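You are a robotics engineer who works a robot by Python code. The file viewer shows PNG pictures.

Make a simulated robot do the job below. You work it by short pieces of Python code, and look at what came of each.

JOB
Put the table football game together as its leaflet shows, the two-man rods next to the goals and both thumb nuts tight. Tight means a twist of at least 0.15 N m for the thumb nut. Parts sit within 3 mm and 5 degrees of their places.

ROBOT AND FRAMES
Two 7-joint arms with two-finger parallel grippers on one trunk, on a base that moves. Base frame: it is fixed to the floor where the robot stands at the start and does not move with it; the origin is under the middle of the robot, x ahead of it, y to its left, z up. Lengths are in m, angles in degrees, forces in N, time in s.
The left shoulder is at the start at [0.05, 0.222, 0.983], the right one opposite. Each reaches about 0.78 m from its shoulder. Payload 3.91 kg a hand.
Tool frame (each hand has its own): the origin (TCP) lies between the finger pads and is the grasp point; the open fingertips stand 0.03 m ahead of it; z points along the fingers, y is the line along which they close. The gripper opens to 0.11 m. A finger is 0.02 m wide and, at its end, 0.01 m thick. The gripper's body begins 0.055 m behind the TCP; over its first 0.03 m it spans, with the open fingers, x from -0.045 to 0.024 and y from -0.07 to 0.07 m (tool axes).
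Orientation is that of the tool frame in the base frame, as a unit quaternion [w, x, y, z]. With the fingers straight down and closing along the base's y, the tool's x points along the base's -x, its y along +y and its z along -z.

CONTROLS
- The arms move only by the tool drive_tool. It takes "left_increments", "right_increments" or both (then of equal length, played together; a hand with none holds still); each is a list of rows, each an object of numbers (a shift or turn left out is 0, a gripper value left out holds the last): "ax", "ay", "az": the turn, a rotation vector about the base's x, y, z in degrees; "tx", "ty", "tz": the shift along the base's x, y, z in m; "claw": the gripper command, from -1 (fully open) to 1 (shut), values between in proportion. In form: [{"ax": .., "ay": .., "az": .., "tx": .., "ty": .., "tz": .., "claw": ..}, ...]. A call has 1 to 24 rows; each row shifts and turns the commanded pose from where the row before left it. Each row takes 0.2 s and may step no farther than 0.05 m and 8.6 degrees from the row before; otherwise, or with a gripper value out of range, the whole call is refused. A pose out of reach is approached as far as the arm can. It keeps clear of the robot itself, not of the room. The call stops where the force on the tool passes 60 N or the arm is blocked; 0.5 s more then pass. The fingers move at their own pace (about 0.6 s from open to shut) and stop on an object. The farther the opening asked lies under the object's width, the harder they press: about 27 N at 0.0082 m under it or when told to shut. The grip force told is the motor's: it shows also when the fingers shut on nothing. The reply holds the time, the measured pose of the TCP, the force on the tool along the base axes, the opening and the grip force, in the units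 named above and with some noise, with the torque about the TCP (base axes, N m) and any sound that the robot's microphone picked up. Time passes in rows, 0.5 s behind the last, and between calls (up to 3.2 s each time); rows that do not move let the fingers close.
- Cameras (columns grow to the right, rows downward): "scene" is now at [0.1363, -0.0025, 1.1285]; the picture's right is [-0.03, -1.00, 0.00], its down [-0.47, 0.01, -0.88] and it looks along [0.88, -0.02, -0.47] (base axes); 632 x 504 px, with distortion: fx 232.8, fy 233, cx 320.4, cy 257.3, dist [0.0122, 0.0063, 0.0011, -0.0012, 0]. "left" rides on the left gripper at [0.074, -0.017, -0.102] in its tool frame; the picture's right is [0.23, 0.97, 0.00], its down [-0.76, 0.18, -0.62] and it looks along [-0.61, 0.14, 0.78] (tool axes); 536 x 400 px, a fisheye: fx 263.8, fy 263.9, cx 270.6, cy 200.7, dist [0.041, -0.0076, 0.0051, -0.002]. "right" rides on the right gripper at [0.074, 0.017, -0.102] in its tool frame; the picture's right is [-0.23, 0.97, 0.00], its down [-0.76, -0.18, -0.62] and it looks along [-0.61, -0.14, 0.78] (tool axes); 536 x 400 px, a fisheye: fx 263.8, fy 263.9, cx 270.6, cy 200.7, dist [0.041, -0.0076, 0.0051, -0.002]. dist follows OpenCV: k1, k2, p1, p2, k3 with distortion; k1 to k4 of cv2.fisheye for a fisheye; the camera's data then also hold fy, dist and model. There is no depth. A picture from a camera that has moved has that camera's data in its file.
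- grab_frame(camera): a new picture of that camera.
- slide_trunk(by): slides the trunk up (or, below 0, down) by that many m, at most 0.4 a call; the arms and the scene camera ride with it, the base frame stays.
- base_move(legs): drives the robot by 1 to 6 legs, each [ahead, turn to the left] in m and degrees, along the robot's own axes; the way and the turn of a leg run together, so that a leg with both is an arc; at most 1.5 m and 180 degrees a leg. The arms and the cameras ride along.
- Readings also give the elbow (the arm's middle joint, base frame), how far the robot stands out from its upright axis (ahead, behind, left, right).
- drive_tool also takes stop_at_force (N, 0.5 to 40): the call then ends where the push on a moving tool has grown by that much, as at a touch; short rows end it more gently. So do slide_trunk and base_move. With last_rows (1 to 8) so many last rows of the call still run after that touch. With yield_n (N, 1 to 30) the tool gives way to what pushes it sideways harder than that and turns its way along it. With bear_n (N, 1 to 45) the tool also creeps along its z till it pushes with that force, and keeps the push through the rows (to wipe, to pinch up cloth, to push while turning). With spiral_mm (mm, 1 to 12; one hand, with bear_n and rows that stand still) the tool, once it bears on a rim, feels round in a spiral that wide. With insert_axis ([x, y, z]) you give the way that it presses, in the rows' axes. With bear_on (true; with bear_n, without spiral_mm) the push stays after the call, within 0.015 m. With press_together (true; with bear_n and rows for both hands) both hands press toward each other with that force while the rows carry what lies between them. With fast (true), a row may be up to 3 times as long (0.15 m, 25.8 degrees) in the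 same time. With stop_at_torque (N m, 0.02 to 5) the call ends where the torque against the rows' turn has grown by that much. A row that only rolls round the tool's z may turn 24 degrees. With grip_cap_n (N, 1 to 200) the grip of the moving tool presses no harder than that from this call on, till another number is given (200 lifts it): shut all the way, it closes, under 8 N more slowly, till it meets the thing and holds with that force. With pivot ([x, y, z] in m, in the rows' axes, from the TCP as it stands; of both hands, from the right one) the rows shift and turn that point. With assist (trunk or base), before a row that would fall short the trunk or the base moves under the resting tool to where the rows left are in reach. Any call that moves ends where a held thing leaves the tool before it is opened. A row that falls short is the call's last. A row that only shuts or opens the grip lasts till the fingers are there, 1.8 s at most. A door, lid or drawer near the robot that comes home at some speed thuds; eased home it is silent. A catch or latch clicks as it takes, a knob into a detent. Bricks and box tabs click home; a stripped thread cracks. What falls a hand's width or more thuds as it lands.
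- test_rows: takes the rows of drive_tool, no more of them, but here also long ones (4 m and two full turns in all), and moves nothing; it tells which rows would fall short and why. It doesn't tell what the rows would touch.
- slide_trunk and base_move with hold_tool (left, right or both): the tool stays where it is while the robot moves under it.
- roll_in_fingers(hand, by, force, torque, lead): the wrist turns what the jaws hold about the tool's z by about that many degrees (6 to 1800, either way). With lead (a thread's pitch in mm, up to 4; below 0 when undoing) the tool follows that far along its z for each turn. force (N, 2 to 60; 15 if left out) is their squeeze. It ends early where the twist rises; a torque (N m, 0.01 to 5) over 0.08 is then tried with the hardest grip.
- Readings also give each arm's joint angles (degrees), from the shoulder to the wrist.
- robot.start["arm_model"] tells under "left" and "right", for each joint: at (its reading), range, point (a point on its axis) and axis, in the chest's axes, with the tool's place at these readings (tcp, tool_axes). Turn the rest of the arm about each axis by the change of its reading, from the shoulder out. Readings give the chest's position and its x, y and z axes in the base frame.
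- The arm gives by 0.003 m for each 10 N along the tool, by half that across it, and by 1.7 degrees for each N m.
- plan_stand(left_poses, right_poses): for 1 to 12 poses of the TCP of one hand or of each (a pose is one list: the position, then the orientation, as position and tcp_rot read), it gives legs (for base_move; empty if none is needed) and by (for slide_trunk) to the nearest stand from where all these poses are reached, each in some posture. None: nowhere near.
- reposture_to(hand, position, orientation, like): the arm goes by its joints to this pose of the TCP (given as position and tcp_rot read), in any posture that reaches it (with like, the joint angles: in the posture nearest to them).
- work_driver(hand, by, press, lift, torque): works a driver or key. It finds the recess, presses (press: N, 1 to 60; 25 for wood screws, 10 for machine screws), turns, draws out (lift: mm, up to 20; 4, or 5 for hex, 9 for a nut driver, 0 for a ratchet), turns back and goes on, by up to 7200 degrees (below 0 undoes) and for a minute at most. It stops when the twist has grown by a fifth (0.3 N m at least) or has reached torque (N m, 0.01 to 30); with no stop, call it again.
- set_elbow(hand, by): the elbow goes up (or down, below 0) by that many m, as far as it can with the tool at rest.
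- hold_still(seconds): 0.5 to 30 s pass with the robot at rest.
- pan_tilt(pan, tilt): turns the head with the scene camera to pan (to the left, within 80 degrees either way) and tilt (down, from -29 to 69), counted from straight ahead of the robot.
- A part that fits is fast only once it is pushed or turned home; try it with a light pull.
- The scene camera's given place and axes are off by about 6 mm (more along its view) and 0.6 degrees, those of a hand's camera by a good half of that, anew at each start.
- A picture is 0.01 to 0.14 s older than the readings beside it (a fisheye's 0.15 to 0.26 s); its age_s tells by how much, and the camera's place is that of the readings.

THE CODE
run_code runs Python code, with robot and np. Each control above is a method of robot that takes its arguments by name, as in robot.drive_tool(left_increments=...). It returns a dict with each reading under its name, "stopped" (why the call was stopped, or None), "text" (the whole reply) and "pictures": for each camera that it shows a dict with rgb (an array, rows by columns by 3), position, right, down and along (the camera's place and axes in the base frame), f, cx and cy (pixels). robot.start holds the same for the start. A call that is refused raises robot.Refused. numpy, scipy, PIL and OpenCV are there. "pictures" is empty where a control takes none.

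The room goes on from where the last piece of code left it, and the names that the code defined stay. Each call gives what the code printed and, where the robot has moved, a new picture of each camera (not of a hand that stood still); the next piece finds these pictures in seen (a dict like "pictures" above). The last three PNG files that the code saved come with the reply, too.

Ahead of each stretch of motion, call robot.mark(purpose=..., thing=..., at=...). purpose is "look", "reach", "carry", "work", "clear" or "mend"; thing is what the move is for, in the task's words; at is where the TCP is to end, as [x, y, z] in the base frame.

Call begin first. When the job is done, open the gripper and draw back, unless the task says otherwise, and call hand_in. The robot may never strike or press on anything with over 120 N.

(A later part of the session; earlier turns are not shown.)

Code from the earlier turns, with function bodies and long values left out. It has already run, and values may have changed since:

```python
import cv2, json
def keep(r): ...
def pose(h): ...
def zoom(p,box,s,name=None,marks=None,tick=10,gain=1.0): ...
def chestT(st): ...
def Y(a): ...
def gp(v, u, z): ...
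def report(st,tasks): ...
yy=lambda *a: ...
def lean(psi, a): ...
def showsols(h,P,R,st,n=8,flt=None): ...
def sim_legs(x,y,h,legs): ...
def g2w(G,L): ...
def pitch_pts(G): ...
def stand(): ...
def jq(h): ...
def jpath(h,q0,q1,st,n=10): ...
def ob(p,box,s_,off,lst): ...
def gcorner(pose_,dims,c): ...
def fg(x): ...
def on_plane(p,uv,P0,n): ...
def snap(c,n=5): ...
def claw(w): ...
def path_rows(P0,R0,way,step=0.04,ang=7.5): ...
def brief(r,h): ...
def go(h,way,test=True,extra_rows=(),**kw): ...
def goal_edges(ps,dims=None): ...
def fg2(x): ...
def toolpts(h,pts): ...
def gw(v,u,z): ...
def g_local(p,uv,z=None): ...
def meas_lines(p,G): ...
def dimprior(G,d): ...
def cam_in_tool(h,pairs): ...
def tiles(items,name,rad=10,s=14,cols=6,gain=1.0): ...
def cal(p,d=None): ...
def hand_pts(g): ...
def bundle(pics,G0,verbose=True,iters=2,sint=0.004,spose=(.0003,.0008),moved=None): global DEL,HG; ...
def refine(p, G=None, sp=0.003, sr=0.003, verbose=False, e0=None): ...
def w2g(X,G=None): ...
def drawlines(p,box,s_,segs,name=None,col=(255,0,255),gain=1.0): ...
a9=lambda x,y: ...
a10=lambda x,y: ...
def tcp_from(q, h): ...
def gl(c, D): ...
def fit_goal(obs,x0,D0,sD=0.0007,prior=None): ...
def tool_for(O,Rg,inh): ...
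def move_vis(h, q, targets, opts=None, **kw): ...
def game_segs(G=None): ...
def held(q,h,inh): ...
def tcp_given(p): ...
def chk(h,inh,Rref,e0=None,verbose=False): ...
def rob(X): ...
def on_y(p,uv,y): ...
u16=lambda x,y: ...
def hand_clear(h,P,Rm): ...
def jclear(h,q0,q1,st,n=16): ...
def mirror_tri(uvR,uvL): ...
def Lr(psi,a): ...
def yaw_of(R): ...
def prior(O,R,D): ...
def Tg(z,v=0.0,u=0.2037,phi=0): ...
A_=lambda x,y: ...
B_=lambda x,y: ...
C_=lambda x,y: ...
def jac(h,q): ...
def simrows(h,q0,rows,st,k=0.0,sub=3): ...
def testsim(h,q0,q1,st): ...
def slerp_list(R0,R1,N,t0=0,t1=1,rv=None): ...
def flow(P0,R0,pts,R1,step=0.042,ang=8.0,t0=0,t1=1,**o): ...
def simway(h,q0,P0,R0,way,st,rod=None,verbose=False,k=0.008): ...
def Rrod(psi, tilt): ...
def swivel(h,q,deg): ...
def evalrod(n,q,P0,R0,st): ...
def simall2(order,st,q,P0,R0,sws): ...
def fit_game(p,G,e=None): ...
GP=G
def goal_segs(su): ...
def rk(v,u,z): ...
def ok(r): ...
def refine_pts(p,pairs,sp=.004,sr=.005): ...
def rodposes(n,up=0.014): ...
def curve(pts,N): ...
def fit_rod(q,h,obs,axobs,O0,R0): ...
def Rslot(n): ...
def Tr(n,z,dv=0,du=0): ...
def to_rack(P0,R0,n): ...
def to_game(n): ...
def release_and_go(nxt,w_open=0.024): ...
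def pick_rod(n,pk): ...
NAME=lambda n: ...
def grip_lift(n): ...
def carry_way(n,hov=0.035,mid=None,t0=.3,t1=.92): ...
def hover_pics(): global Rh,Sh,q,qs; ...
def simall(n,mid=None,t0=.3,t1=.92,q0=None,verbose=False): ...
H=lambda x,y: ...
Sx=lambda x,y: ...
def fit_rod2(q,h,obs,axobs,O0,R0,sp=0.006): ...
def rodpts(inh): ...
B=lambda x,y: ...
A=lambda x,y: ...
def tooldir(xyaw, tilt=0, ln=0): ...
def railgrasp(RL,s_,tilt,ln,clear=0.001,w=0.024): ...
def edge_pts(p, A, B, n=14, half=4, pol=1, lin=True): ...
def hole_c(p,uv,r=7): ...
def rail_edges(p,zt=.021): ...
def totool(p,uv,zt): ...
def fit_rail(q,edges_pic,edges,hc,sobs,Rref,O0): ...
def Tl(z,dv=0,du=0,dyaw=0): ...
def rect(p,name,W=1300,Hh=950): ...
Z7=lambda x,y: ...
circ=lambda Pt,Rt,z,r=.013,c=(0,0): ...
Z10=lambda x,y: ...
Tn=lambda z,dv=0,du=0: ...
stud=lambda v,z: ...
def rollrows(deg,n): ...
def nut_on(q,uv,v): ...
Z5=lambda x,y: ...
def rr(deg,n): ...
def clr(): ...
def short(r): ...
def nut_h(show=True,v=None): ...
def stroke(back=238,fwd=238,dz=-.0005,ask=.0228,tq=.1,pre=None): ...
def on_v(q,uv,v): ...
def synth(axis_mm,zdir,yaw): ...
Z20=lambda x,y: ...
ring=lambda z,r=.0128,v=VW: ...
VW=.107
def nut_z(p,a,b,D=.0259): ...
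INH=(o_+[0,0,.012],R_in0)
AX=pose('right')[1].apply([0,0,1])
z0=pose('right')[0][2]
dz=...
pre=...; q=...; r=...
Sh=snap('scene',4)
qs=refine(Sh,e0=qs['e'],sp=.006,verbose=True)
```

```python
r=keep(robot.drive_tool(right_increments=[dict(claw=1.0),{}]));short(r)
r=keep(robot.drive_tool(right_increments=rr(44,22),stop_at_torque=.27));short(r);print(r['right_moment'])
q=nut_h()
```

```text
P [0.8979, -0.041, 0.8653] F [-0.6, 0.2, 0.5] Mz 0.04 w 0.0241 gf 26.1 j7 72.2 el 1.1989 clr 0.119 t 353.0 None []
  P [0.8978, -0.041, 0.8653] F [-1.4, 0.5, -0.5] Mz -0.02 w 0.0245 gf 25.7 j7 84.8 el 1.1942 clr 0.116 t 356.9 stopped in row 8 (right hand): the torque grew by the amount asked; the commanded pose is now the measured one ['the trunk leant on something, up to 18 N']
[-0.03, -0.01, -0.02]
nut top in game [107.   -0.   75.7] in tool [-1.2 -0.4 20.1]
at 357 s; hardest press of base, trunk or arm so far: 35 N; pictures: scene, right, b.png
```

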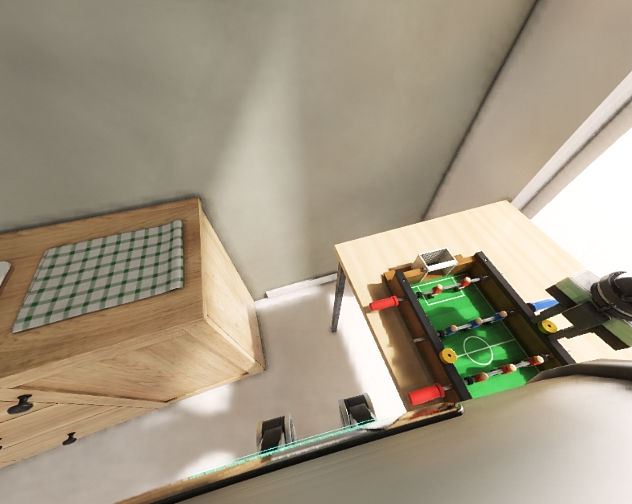

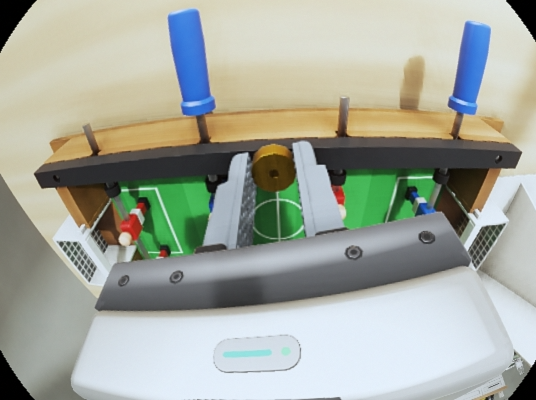

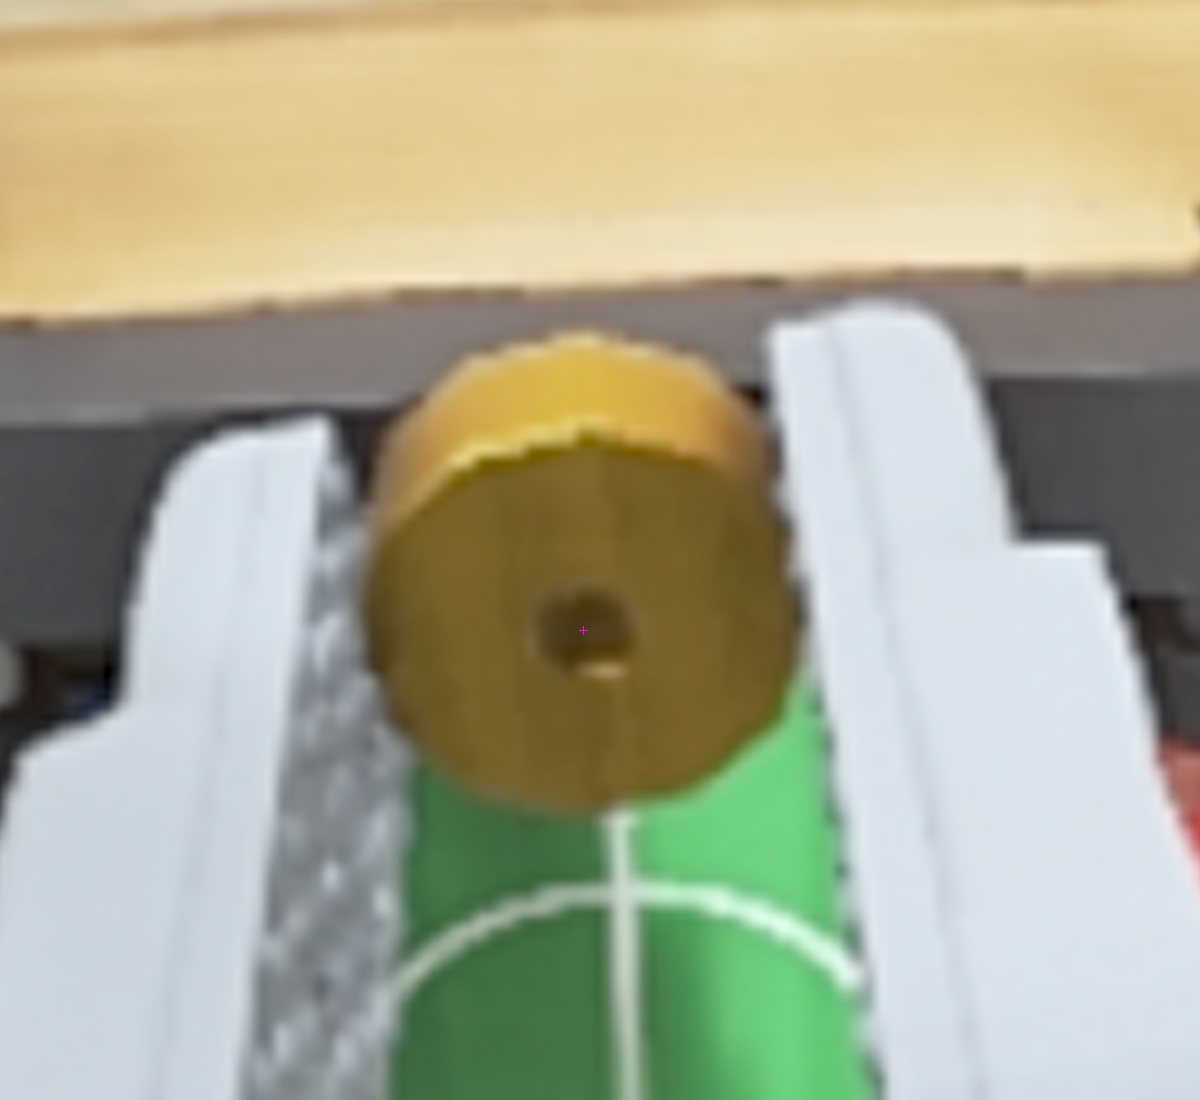

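```python
print(r['text'])
Sh=snap('scene',4);qs=refine(Sh,e0=qs['e'],sp=.006,verbose=True);drawlines(qs,(340,215,632,440),4.7,game_segs(),'a.png',gain=1.2)
Ll=snap('left',4);zoom(cal(Ll),(150,0,536,320),3.6,'b.png',gain=1.5)
zoom(q,(380,120,536,400),4.5,'c.png',gain=1.2)
```

```text
t: 356.9
left_position: [0.0071, 0.2189, 1.0444]
left_tcp_rot: [0.199, 0.389, 0.895, -0.087]
left_contact_force: [-0.6, 0.2, 0.4]
left_moment: [0.03, 0.03, 0.01]
left_gripper_width: 0.0217
left_gripper_force: 0.0
left_joint angles: [90.0, 104.2, -85.1, 107.6, 113.7, -107.1, -117.2]
left_elbow: [-0.1077, -0.0045, 1.1933]
right_position: [0.8978, -0.041, 0.8653]
right_tcp_rot: [-0.004, 1.0, 0.0, -0.002]
right_contact_force: [-1.4, 0.5, -0.5]
right_moment: [-0.03, -0.01, -0.02]
right_gripper_width: 0.0245
right_gripper_force: 25.7
right_joint angles: [84.8, 120.2, -117.3, 123.8, -106.4, 62.0, 84.8]
right_elbow: [0.8596, -0.2942, 1.1942]
right joints allow a turn about the tool's z of: [90.0, -260.0]
the trunk leant on something, up to 18 N
trunk travel left (down, up): [-0.433, 0.05]
robot x, y, heading: [0.3984, -0.1094, 78.0]
stands out: [0.328, 0.293, 0.581, 0.578]
chest position: [0.3989, -0.1081, 1.1905]
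chest axes: [[0.2086, 0.978, 0.0], [-0.978, 0.2086, 0.0001], [0.0001, 0.0, 1.0]]
head pan, tilt: [-12.0, 55.0]
hardest press of base, trunk or arm so far: 35 N
stops so far: 2
stopped in row 8 (right hand): the torque grew by the amount asked; the commanded pose is now the measured one
refine n 29 rms 0.08 shift(world) mm [ 0.9  5.5 -2.1] rot [0.07 0.01 0.04]
at 357 s; hardest press of base, trunk or arm so far: 35 N; pictures: a.png, b.png, c.png
```

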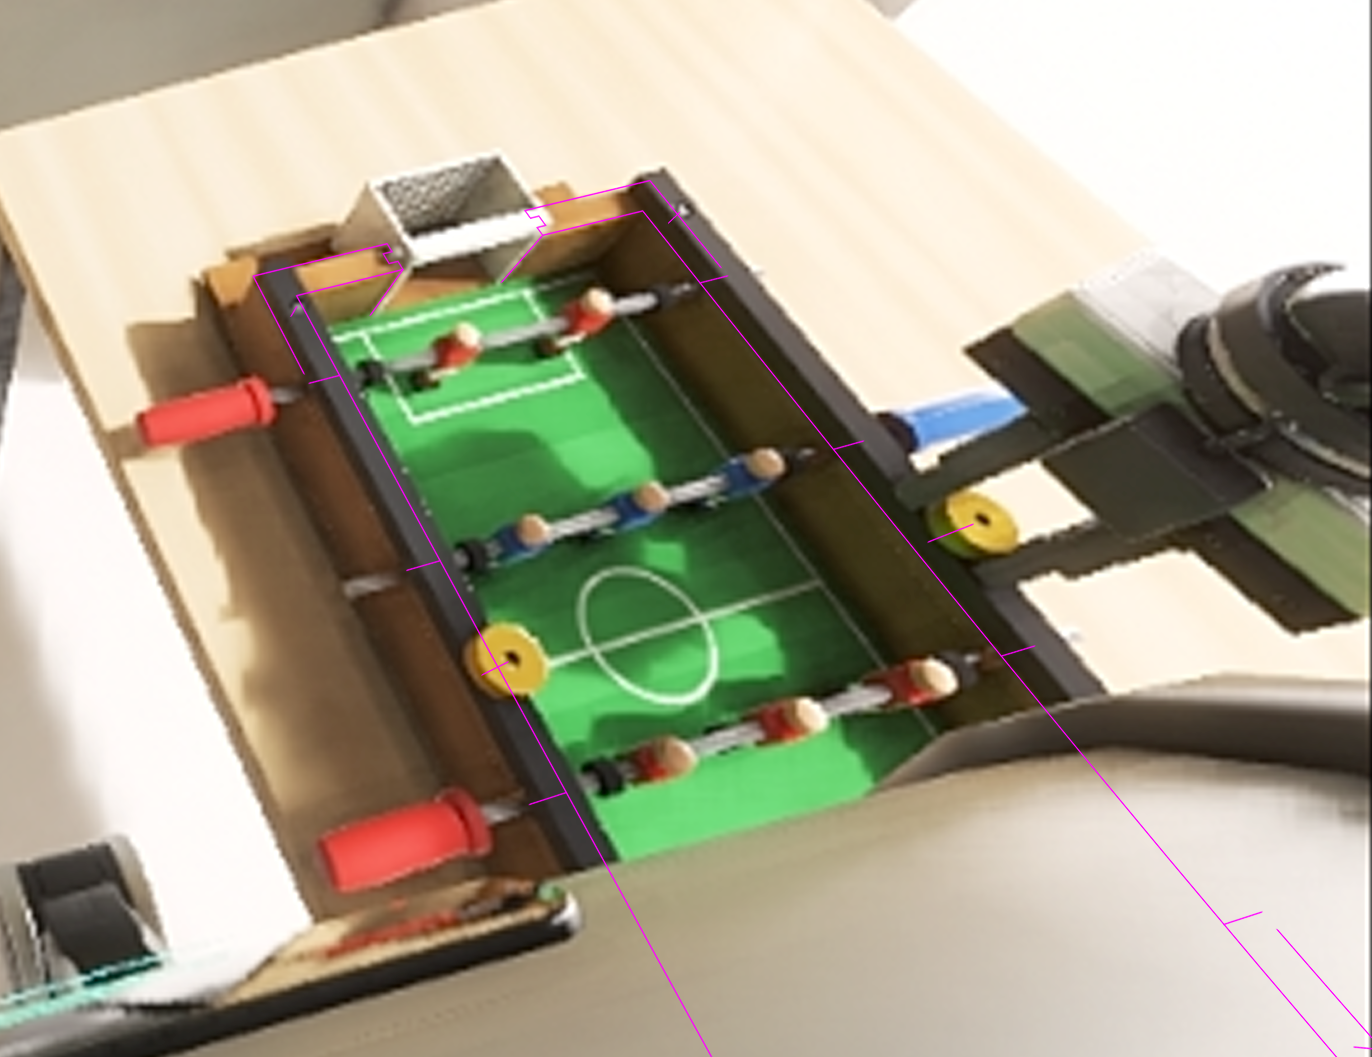

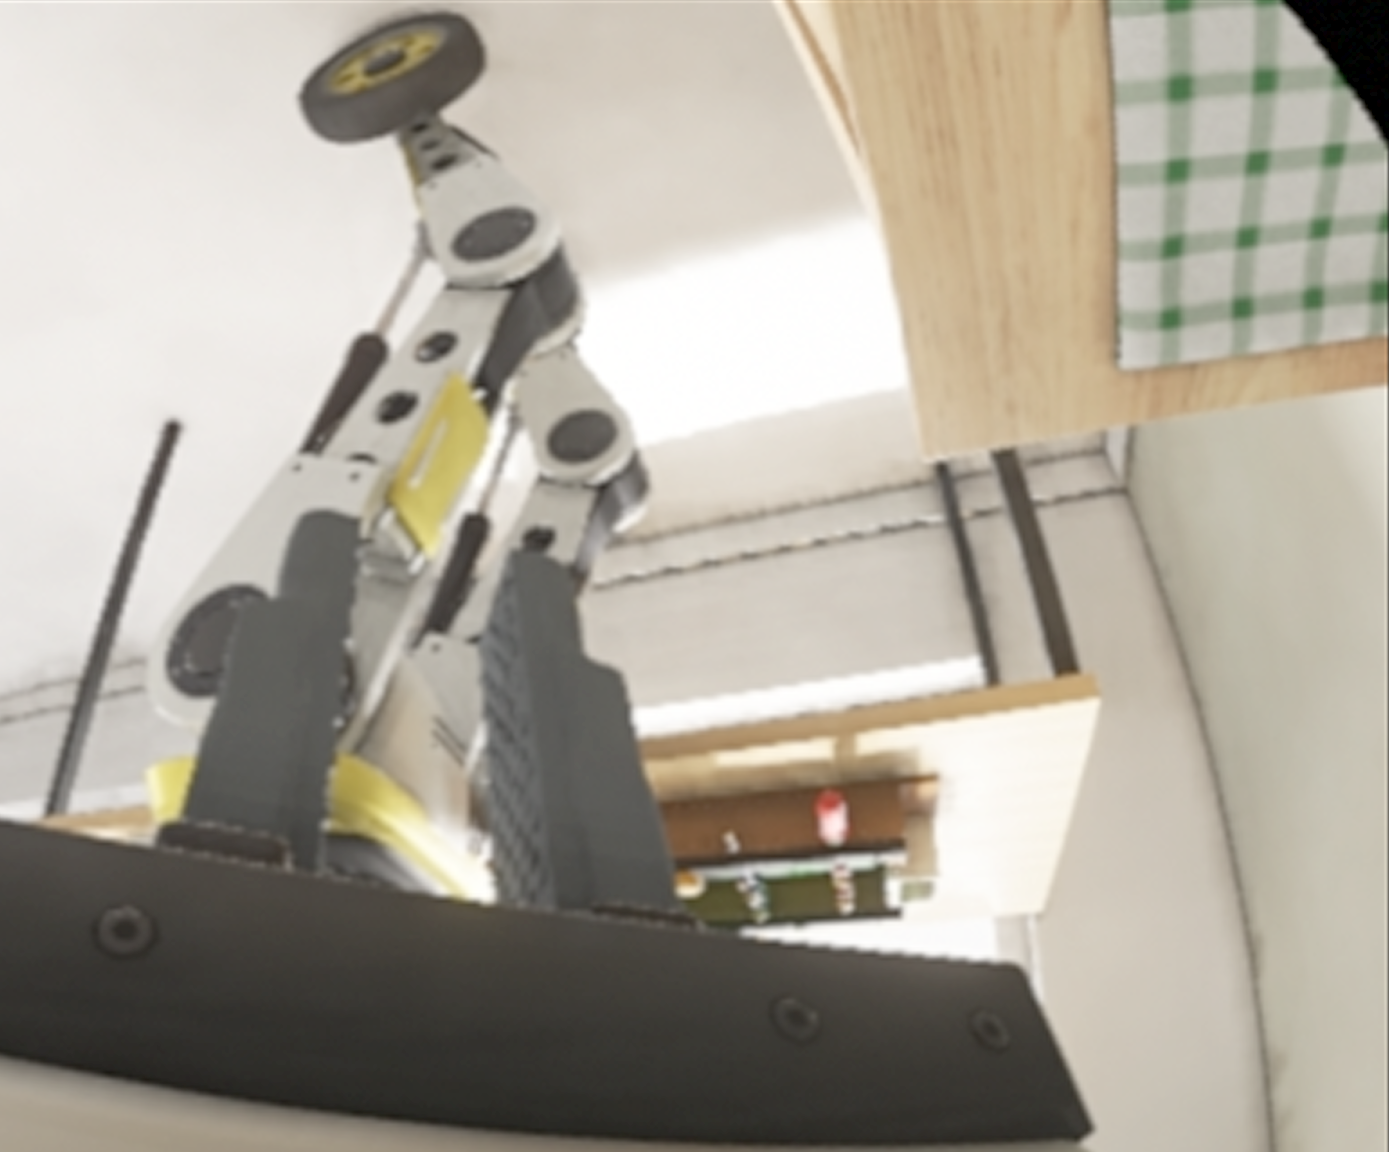

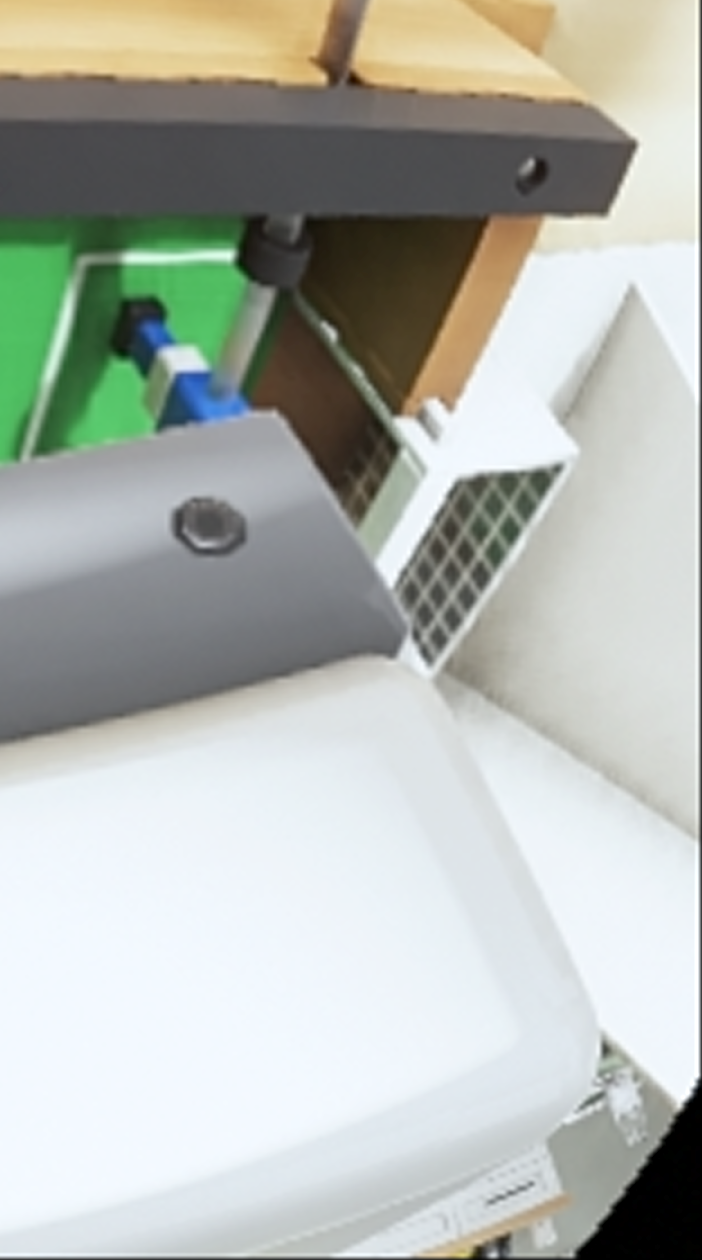

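```python
robot.mark(purpose='clear',thing='thumb nut (tight)',at=pose('right')[0].tolist())
r=keep(robot.drive_tool(right_increments=[dict(claw=claw(.046))]));short(r)
robot.mark(purpose='mend',thing='trunk off the table',at=pose('right')[0].tolist())
r=keep(robot.slide_trunk(by=-0.02,hold_tool='right'));short(r);print(r['chest position'])
```

```text
P [0.8979, -0.041, 0.8653] F [-0.2, -0.6, 0.9] Mz 0.02 w 0.0458 gf 0.1 j7 84.8 el 1.1932 clr 0.116 t 357.4 None []
  P [0.8979, -0.041, 0.8656] F [-0.5, 0.2, -0.5] Mz -0.02 w 0.0458 gf 0.0 j7 83.6 el 1.1792 clr 0.099 t 358.5 None []
[0.3993, -0.1072, 1.1727]
at 358 s; hardest press of base, trunk or arm so far: 35 N; pictures: scene, right, left
```

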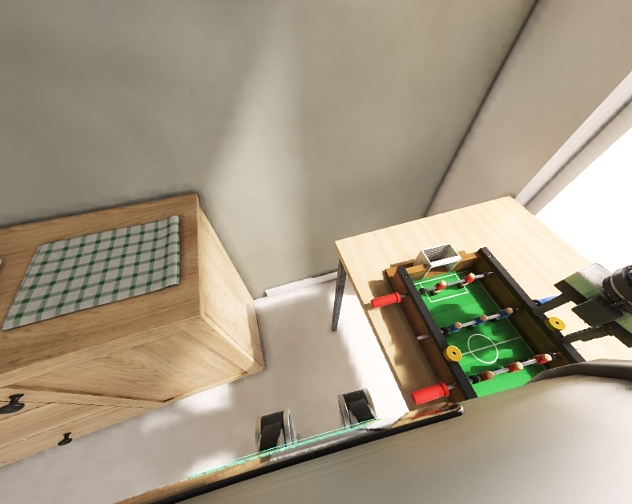

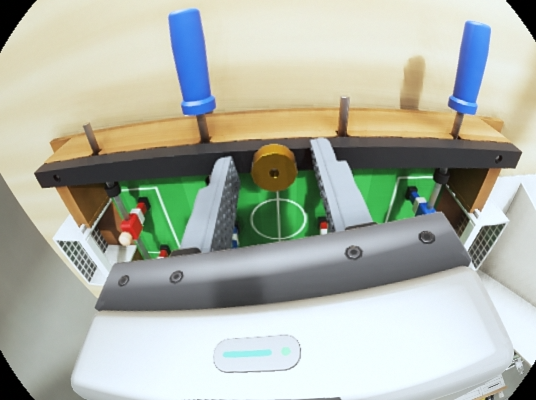

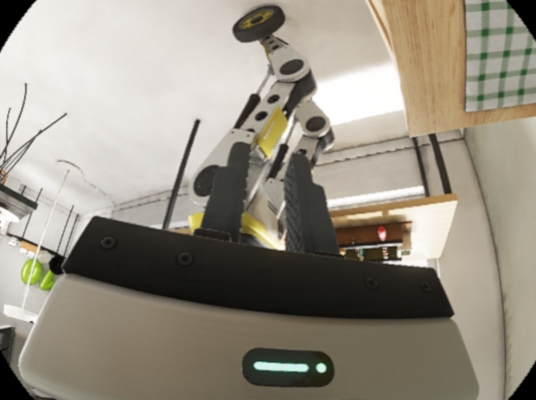

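```python
print(pose('right'), jq('right'), stand())
```

```text
(array([ 0.8979, -0.041 ,  0.8656]), Rotation.from_matrix(array([[ 1.   , -0.   , -0.004],
                            [ 0.   , -1.   ,  0.008],
                            [-0.004, -0.008, -1.   ]]))) [  84.8  122.2 -113.5  125.4 -104.5   65.4   83.6] (0.3993, -0.1072, 78.0, 1.1727)
at 358 s; hardest press of base, trunk or arm so far: 35 N; pictures: none, as the robot has not moved
```

```python
P0,R0=pose('right');q0=jq('right');st=stand()
for end in ([0.95,0.0,0.97],[0.95,0.03,0.96],[0.94,0.02,0.98],[0.96,-0.02,0.97],[0.93,0.05,0.97],[0.92,0.0,0.98]):
    way=[(P0+[0,0,0.02],R0,dict(n=1)),(P0+[0,0,0.05],R0,dict(n=1))]+flow(P0+[0,0,0.05],R0,[np.array(end)],R0,step=0.035)
    print(end);simway('right',q0,P0,R0,way,st)
    rows=path_rows(P0,R0,way)
    print('   ',robot.test_rows(right_increments=rows)['text'][:300])
```

```text
[0.95, 0.0, 0.97]
rows 5 arm 0.100@0 hand 0.197 rod 9.000 jm 15(j4) dq 7 err 0.002 end [ 86. 117. -90. 117. -90.  85.  77.]
    every row is in reach
[0.95, 0.03, 0.96]
rows 5 arm 0.100@0 hand 0.197 rod 9.000 jm 15(j4) dq 7 err 0.002 end [ 86. 111. -92. 114. -91.  84.  81.]
    every row is in reach
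[0.94, 0.02, 0.98]
rows 5 arm 0.100@0 hand 0.197 rod 9.000 jm 15(j4) dq 7 err 0.002 end [ 86. 114. -88. 117. -89.  88.  81.]
    every row is in reach
[0.96, -0.02, 0.97]
rows 5 arm 0.100@0 hand 0.197 rod 9.000 jm 15(j4) dq 7 err 0.002 end [ 85. 120. -90. 116. -89.  85.  73.]
    every row is in reach
[0.93, 0.05, 0.97]
rows 6 arm 0.100@0 hand 0.197 rod 9.000 jm 15(j4) dq 7 err 0.002 end [ 87. 108. -90. 116. -90.  86.  86.]
    every row is in reach
[0.92, 0.0, 0.98]
rows 5 arm 0.100@0 hand 0.197 rod 9.000 jm 15(j4) dq 7 err 0.002 end [ 86. 119. -88. 123. -89.  87.  82.]
    every row is in reach
at 358 s; hardest press of base, trunk or arm so far: 35 N; pictures: scene
```

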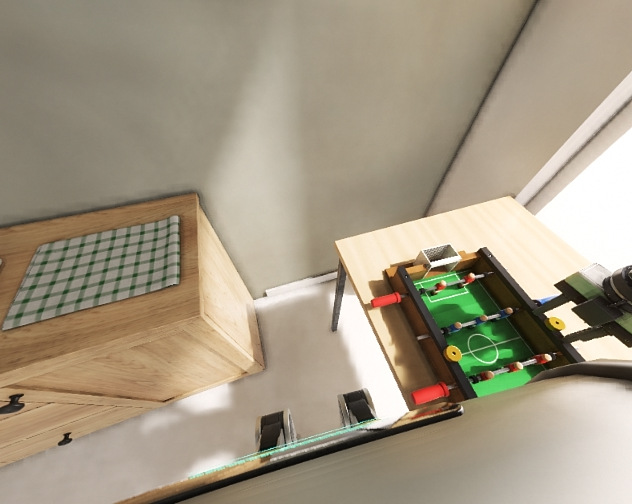

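```python
end=np.array([0.95,0.0,0.97])
robot.mark(purpose='clear',thing='far thumb nut',at=end.tolist())
P0,R0=pose('right')
way=[(P0+[0,0,0.02],R0,dict(n=1)),(P0+[0,0,0.05],R0,dict(n=1))]+flow(P0+[0,0,0.05],R0,[end],R0,step=0.035)
r=go('right',way)
short(r)
pr=snap('right',7);ps=snap('scene',7)
from PIL import Image
Image.fromarray(pr['rgb']).resize((1608,1200),Image.LANCZOS).save('final_right.png')
```

```text
right P [0.95   0.0005 0.9697] F [0.6, 0.6, -0.3] M [-0.03, 0.03, 0.0] w 0.0458 gf 0.1 
  q [88.7, 117.1, -91.9, 116.7, -90.4, 86.7, 77.4] el [0.8685, -0.2761, 1.1734] clr 0.102 0.261 stopped: None t 359.9 chest z 1.173
  >> hardest press of base, trunk or arm so far: 35 N
  >> stops so far: 2
  err mm [ 0.   0.5 -0.3] deg [-0.11  0.11  0.  ]
  P [0.95, 0.0005, 0.9697] F [0.6, 0.6, -0.3] Mz 0.0 w 0.0458 gf 0.1 j7 77.4 el 1.1734 clr 0.102 t 359.9 None []
at 360 s; hardest press of base, trunk or arm so far: 35 N; pictures: scene, right, final_right.png
```

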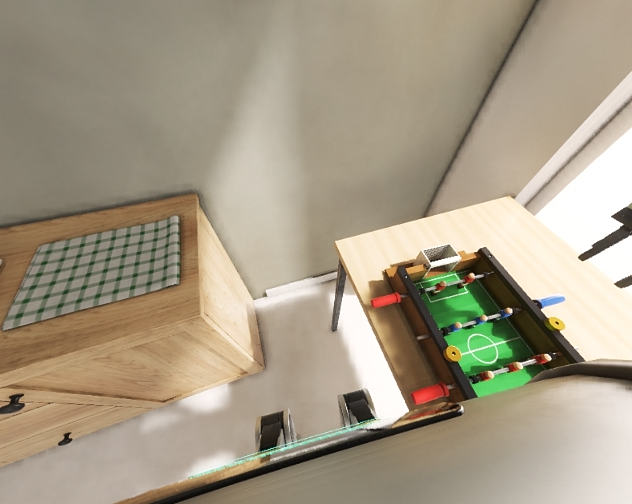

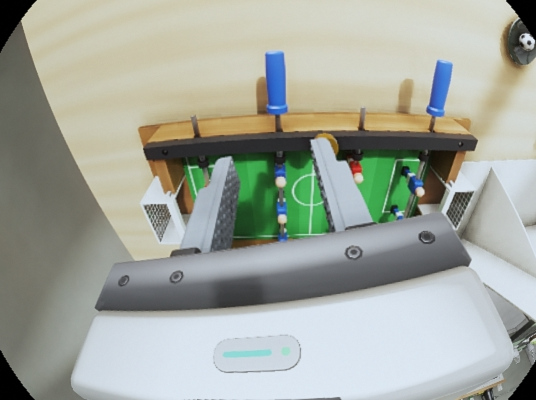

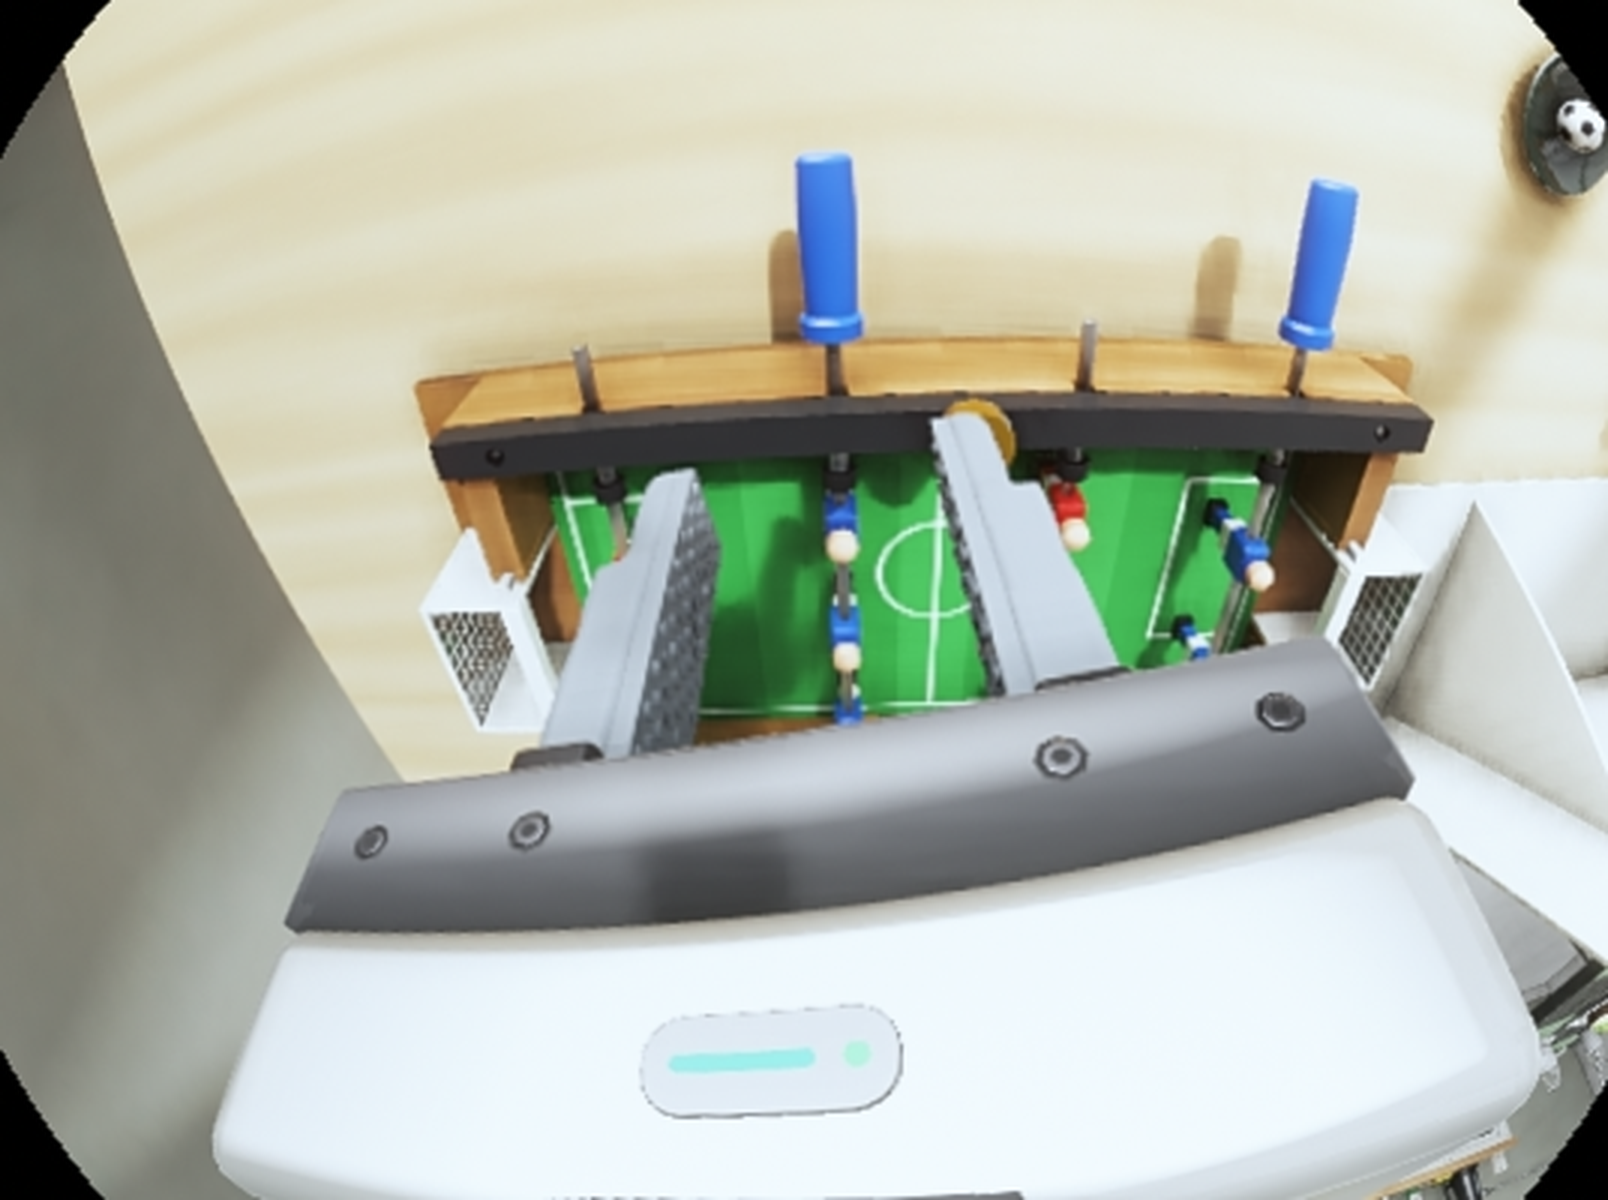

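```python
qf=refine(ps,e0=qs['e'],sp=.006,verbose=True)
segs=list(game_segs())+list(goal_segs(1))+list(goal_segs(-1))
drawlines(qf,(360,230,600,415),6,segs,'a.png')
qr=refine(pr,verbose=True)
a=drawlines(qr,(130,110,230,260),7,segs);b=drawlines(qr,(400,110,500,260),7,segs)
Image.fromarray(np.hstack([a,b])).save('b.png')
# the pictures in which the leaflet is largest
L=np.array([0.78,-0.46,0.9]);best=[]
for k,v in list(globals().items()):
    if isinstance(v,dict) and 'rgb' in v and 'position' in v:
        d=L-np.array(v['position']);c=d@np.array(v['along'])/np.linalg.norm(d)
        if c>0.7 and d[0]>0.1: best.append((round(np.linalg.norm(d),2),round(c,2),k))
best.sort();print(best)
ims=[cv2.resize(globals()[k]['rgb'],(790,630)) for _,_,k in best[:4]]
while len(ims)<4: ims.append(ims[-1]*0)
Image.fromarray(np.vstack([np.hstack(ims[:2]),np.hstack(ims[2:])])).save('c.png')
```

```text
refine n 35 rms 0.08 shift(world) mm [ 1.   5.4 -2.5] rot [0.08 0.   0.04]
refine n 33 rms 0.11 shift(world) mm [-3.4  1.6 -0.1] rot [ 0.03  0.2  -0.01]
[(np.float64(0.44), np.float64(0.82), 'R6'), (np.float64(0.49), np.float64(0.97), 'R4'), (np.float64(0.49), np.float64(0.97), 'S10'), (np.float64(0.49), np.float64(0.97), 'S11'), (np.float64(0.49), np.float64(0.97), 'S13'), (np.float64(0.49), np.float64(0.97), 'S14'), (np.float64(0.49), np.float64(0.97), 'S15'), (np.float64(0.49), np.float64(0.97), 'S16'), (np.float64(0.49), np.float64(0.97), 'S6'), (np.float64(0.49), np.float64(0.97), 'S7'), (np.float64(0.51), np.float64(0.83), 'R5'), (np.float64(0.55), np.float64(0.75), 'S20'), (np.float64(0.55), np.float64(0.98), 'S5'), (np.float64(0.64), np.float64(0.78), 'p0'), (np.float64(0.69), np.float64(0.84), 'S4'), (np.float64(0.82), np.float64(0.83), 'S1'), (np.float64(0.91), np.float64(0.86), 'S3'),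 (np.float64(0.92), np.float64(0.87), 'S2'), (np.float64(1.16), np.float64(0.96), 'Ll')]
at 360 s; hardest press of base, trunk or arm so far: 35 N; pictures: a.png, b.png, c.png
```

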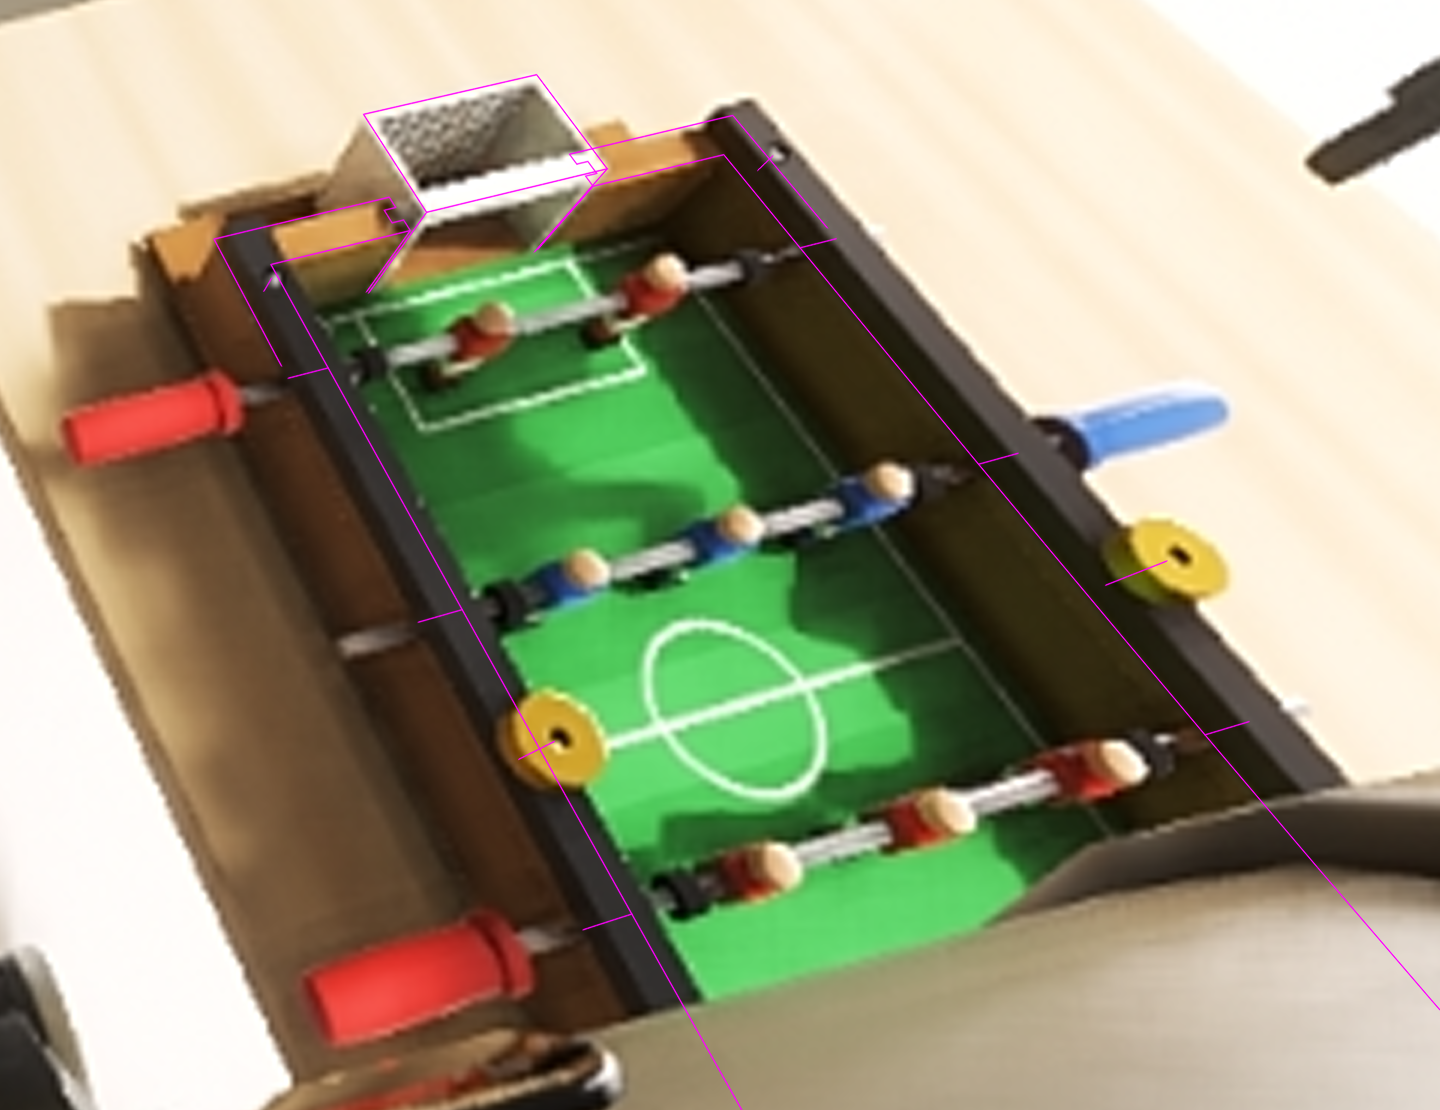

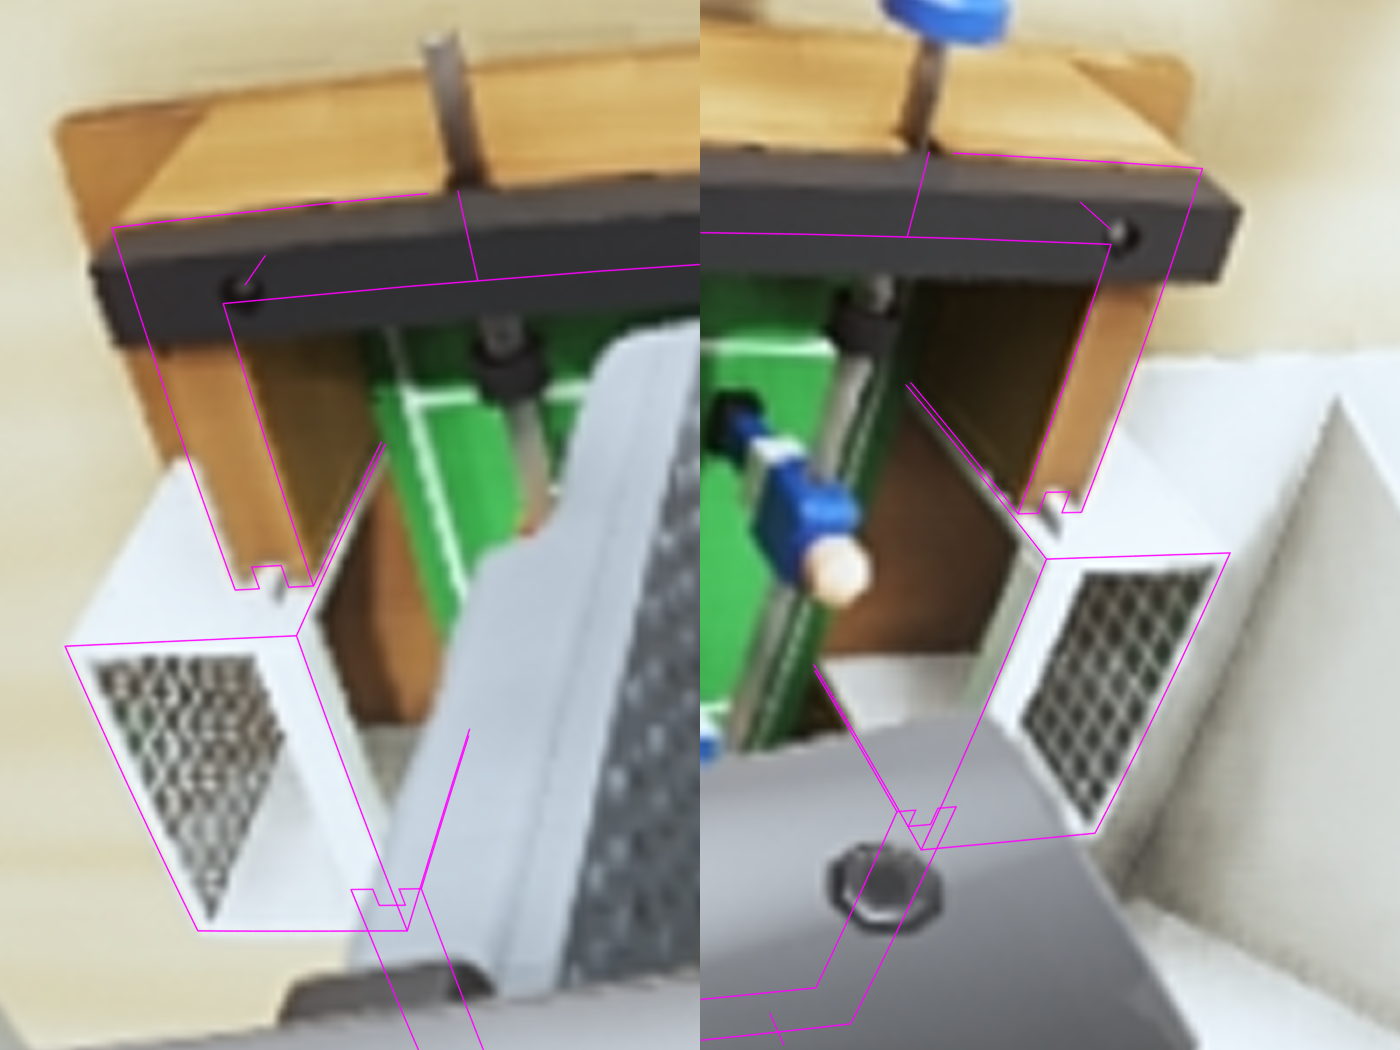

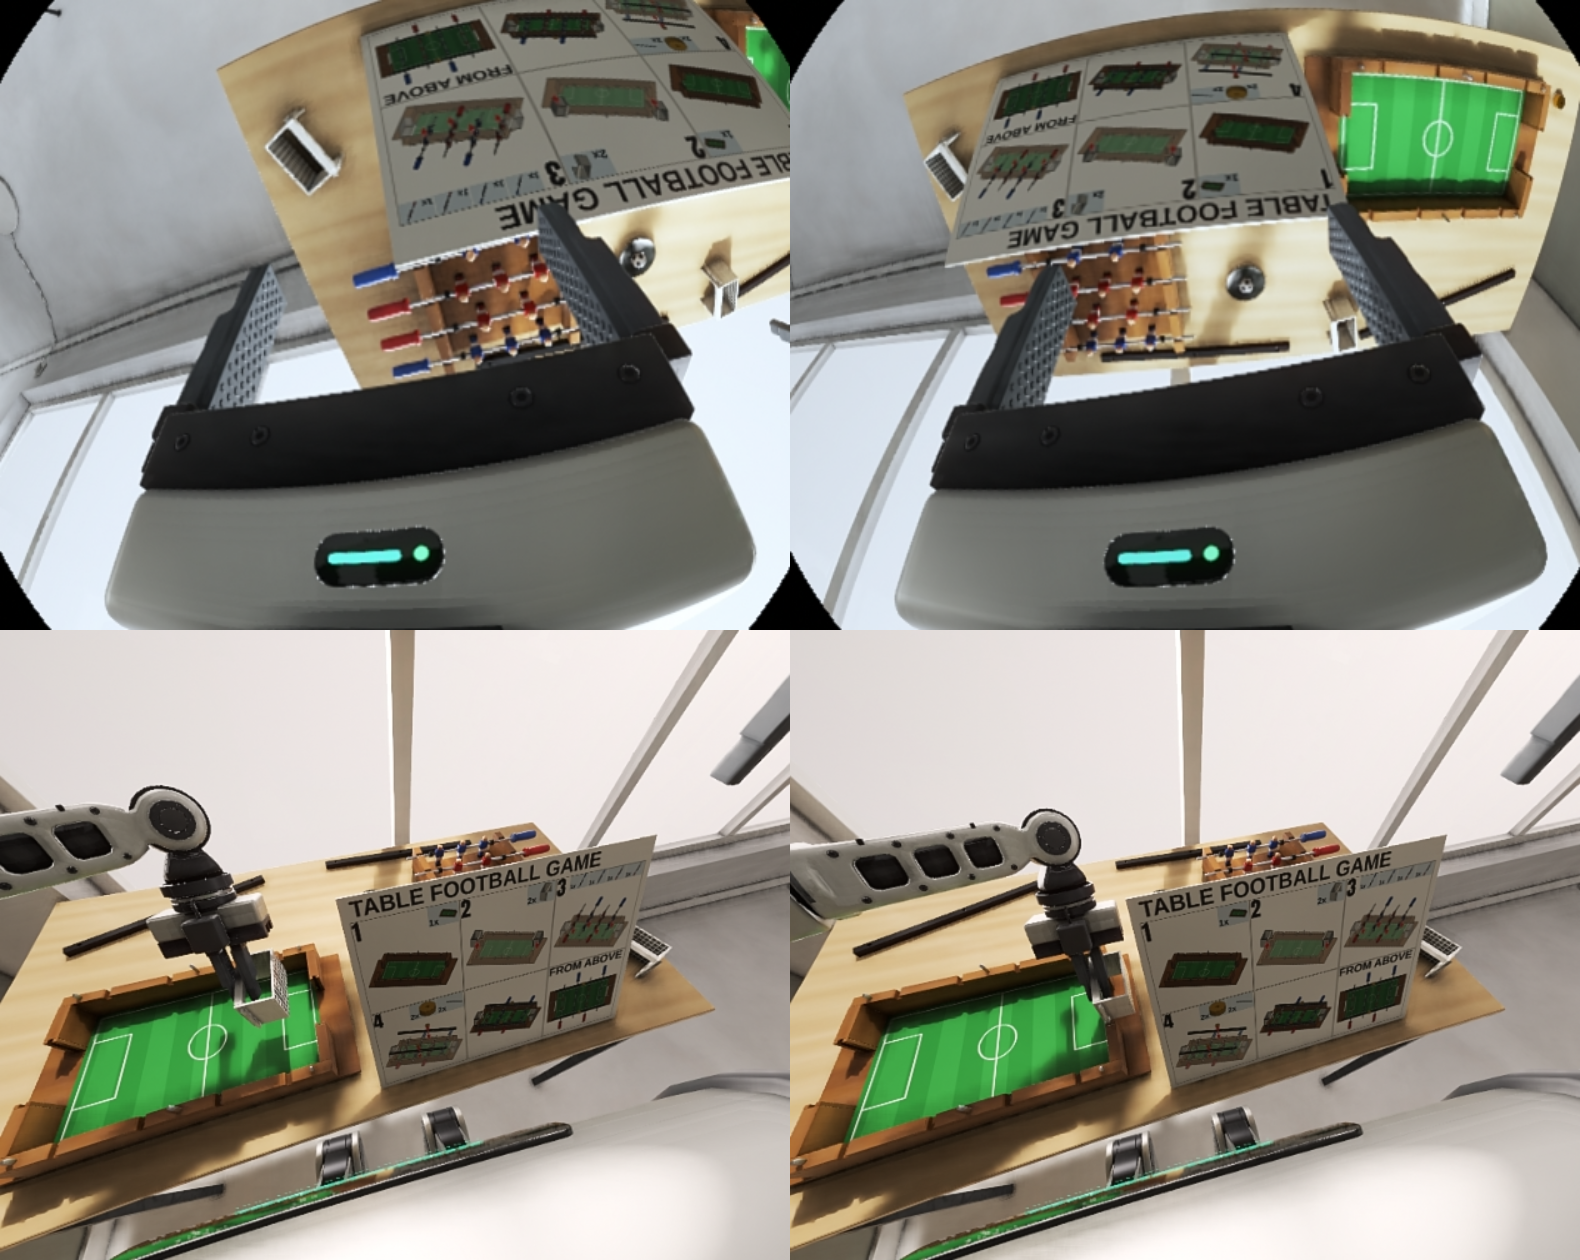

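Request:
hand_in()

```text
Handed in.
```

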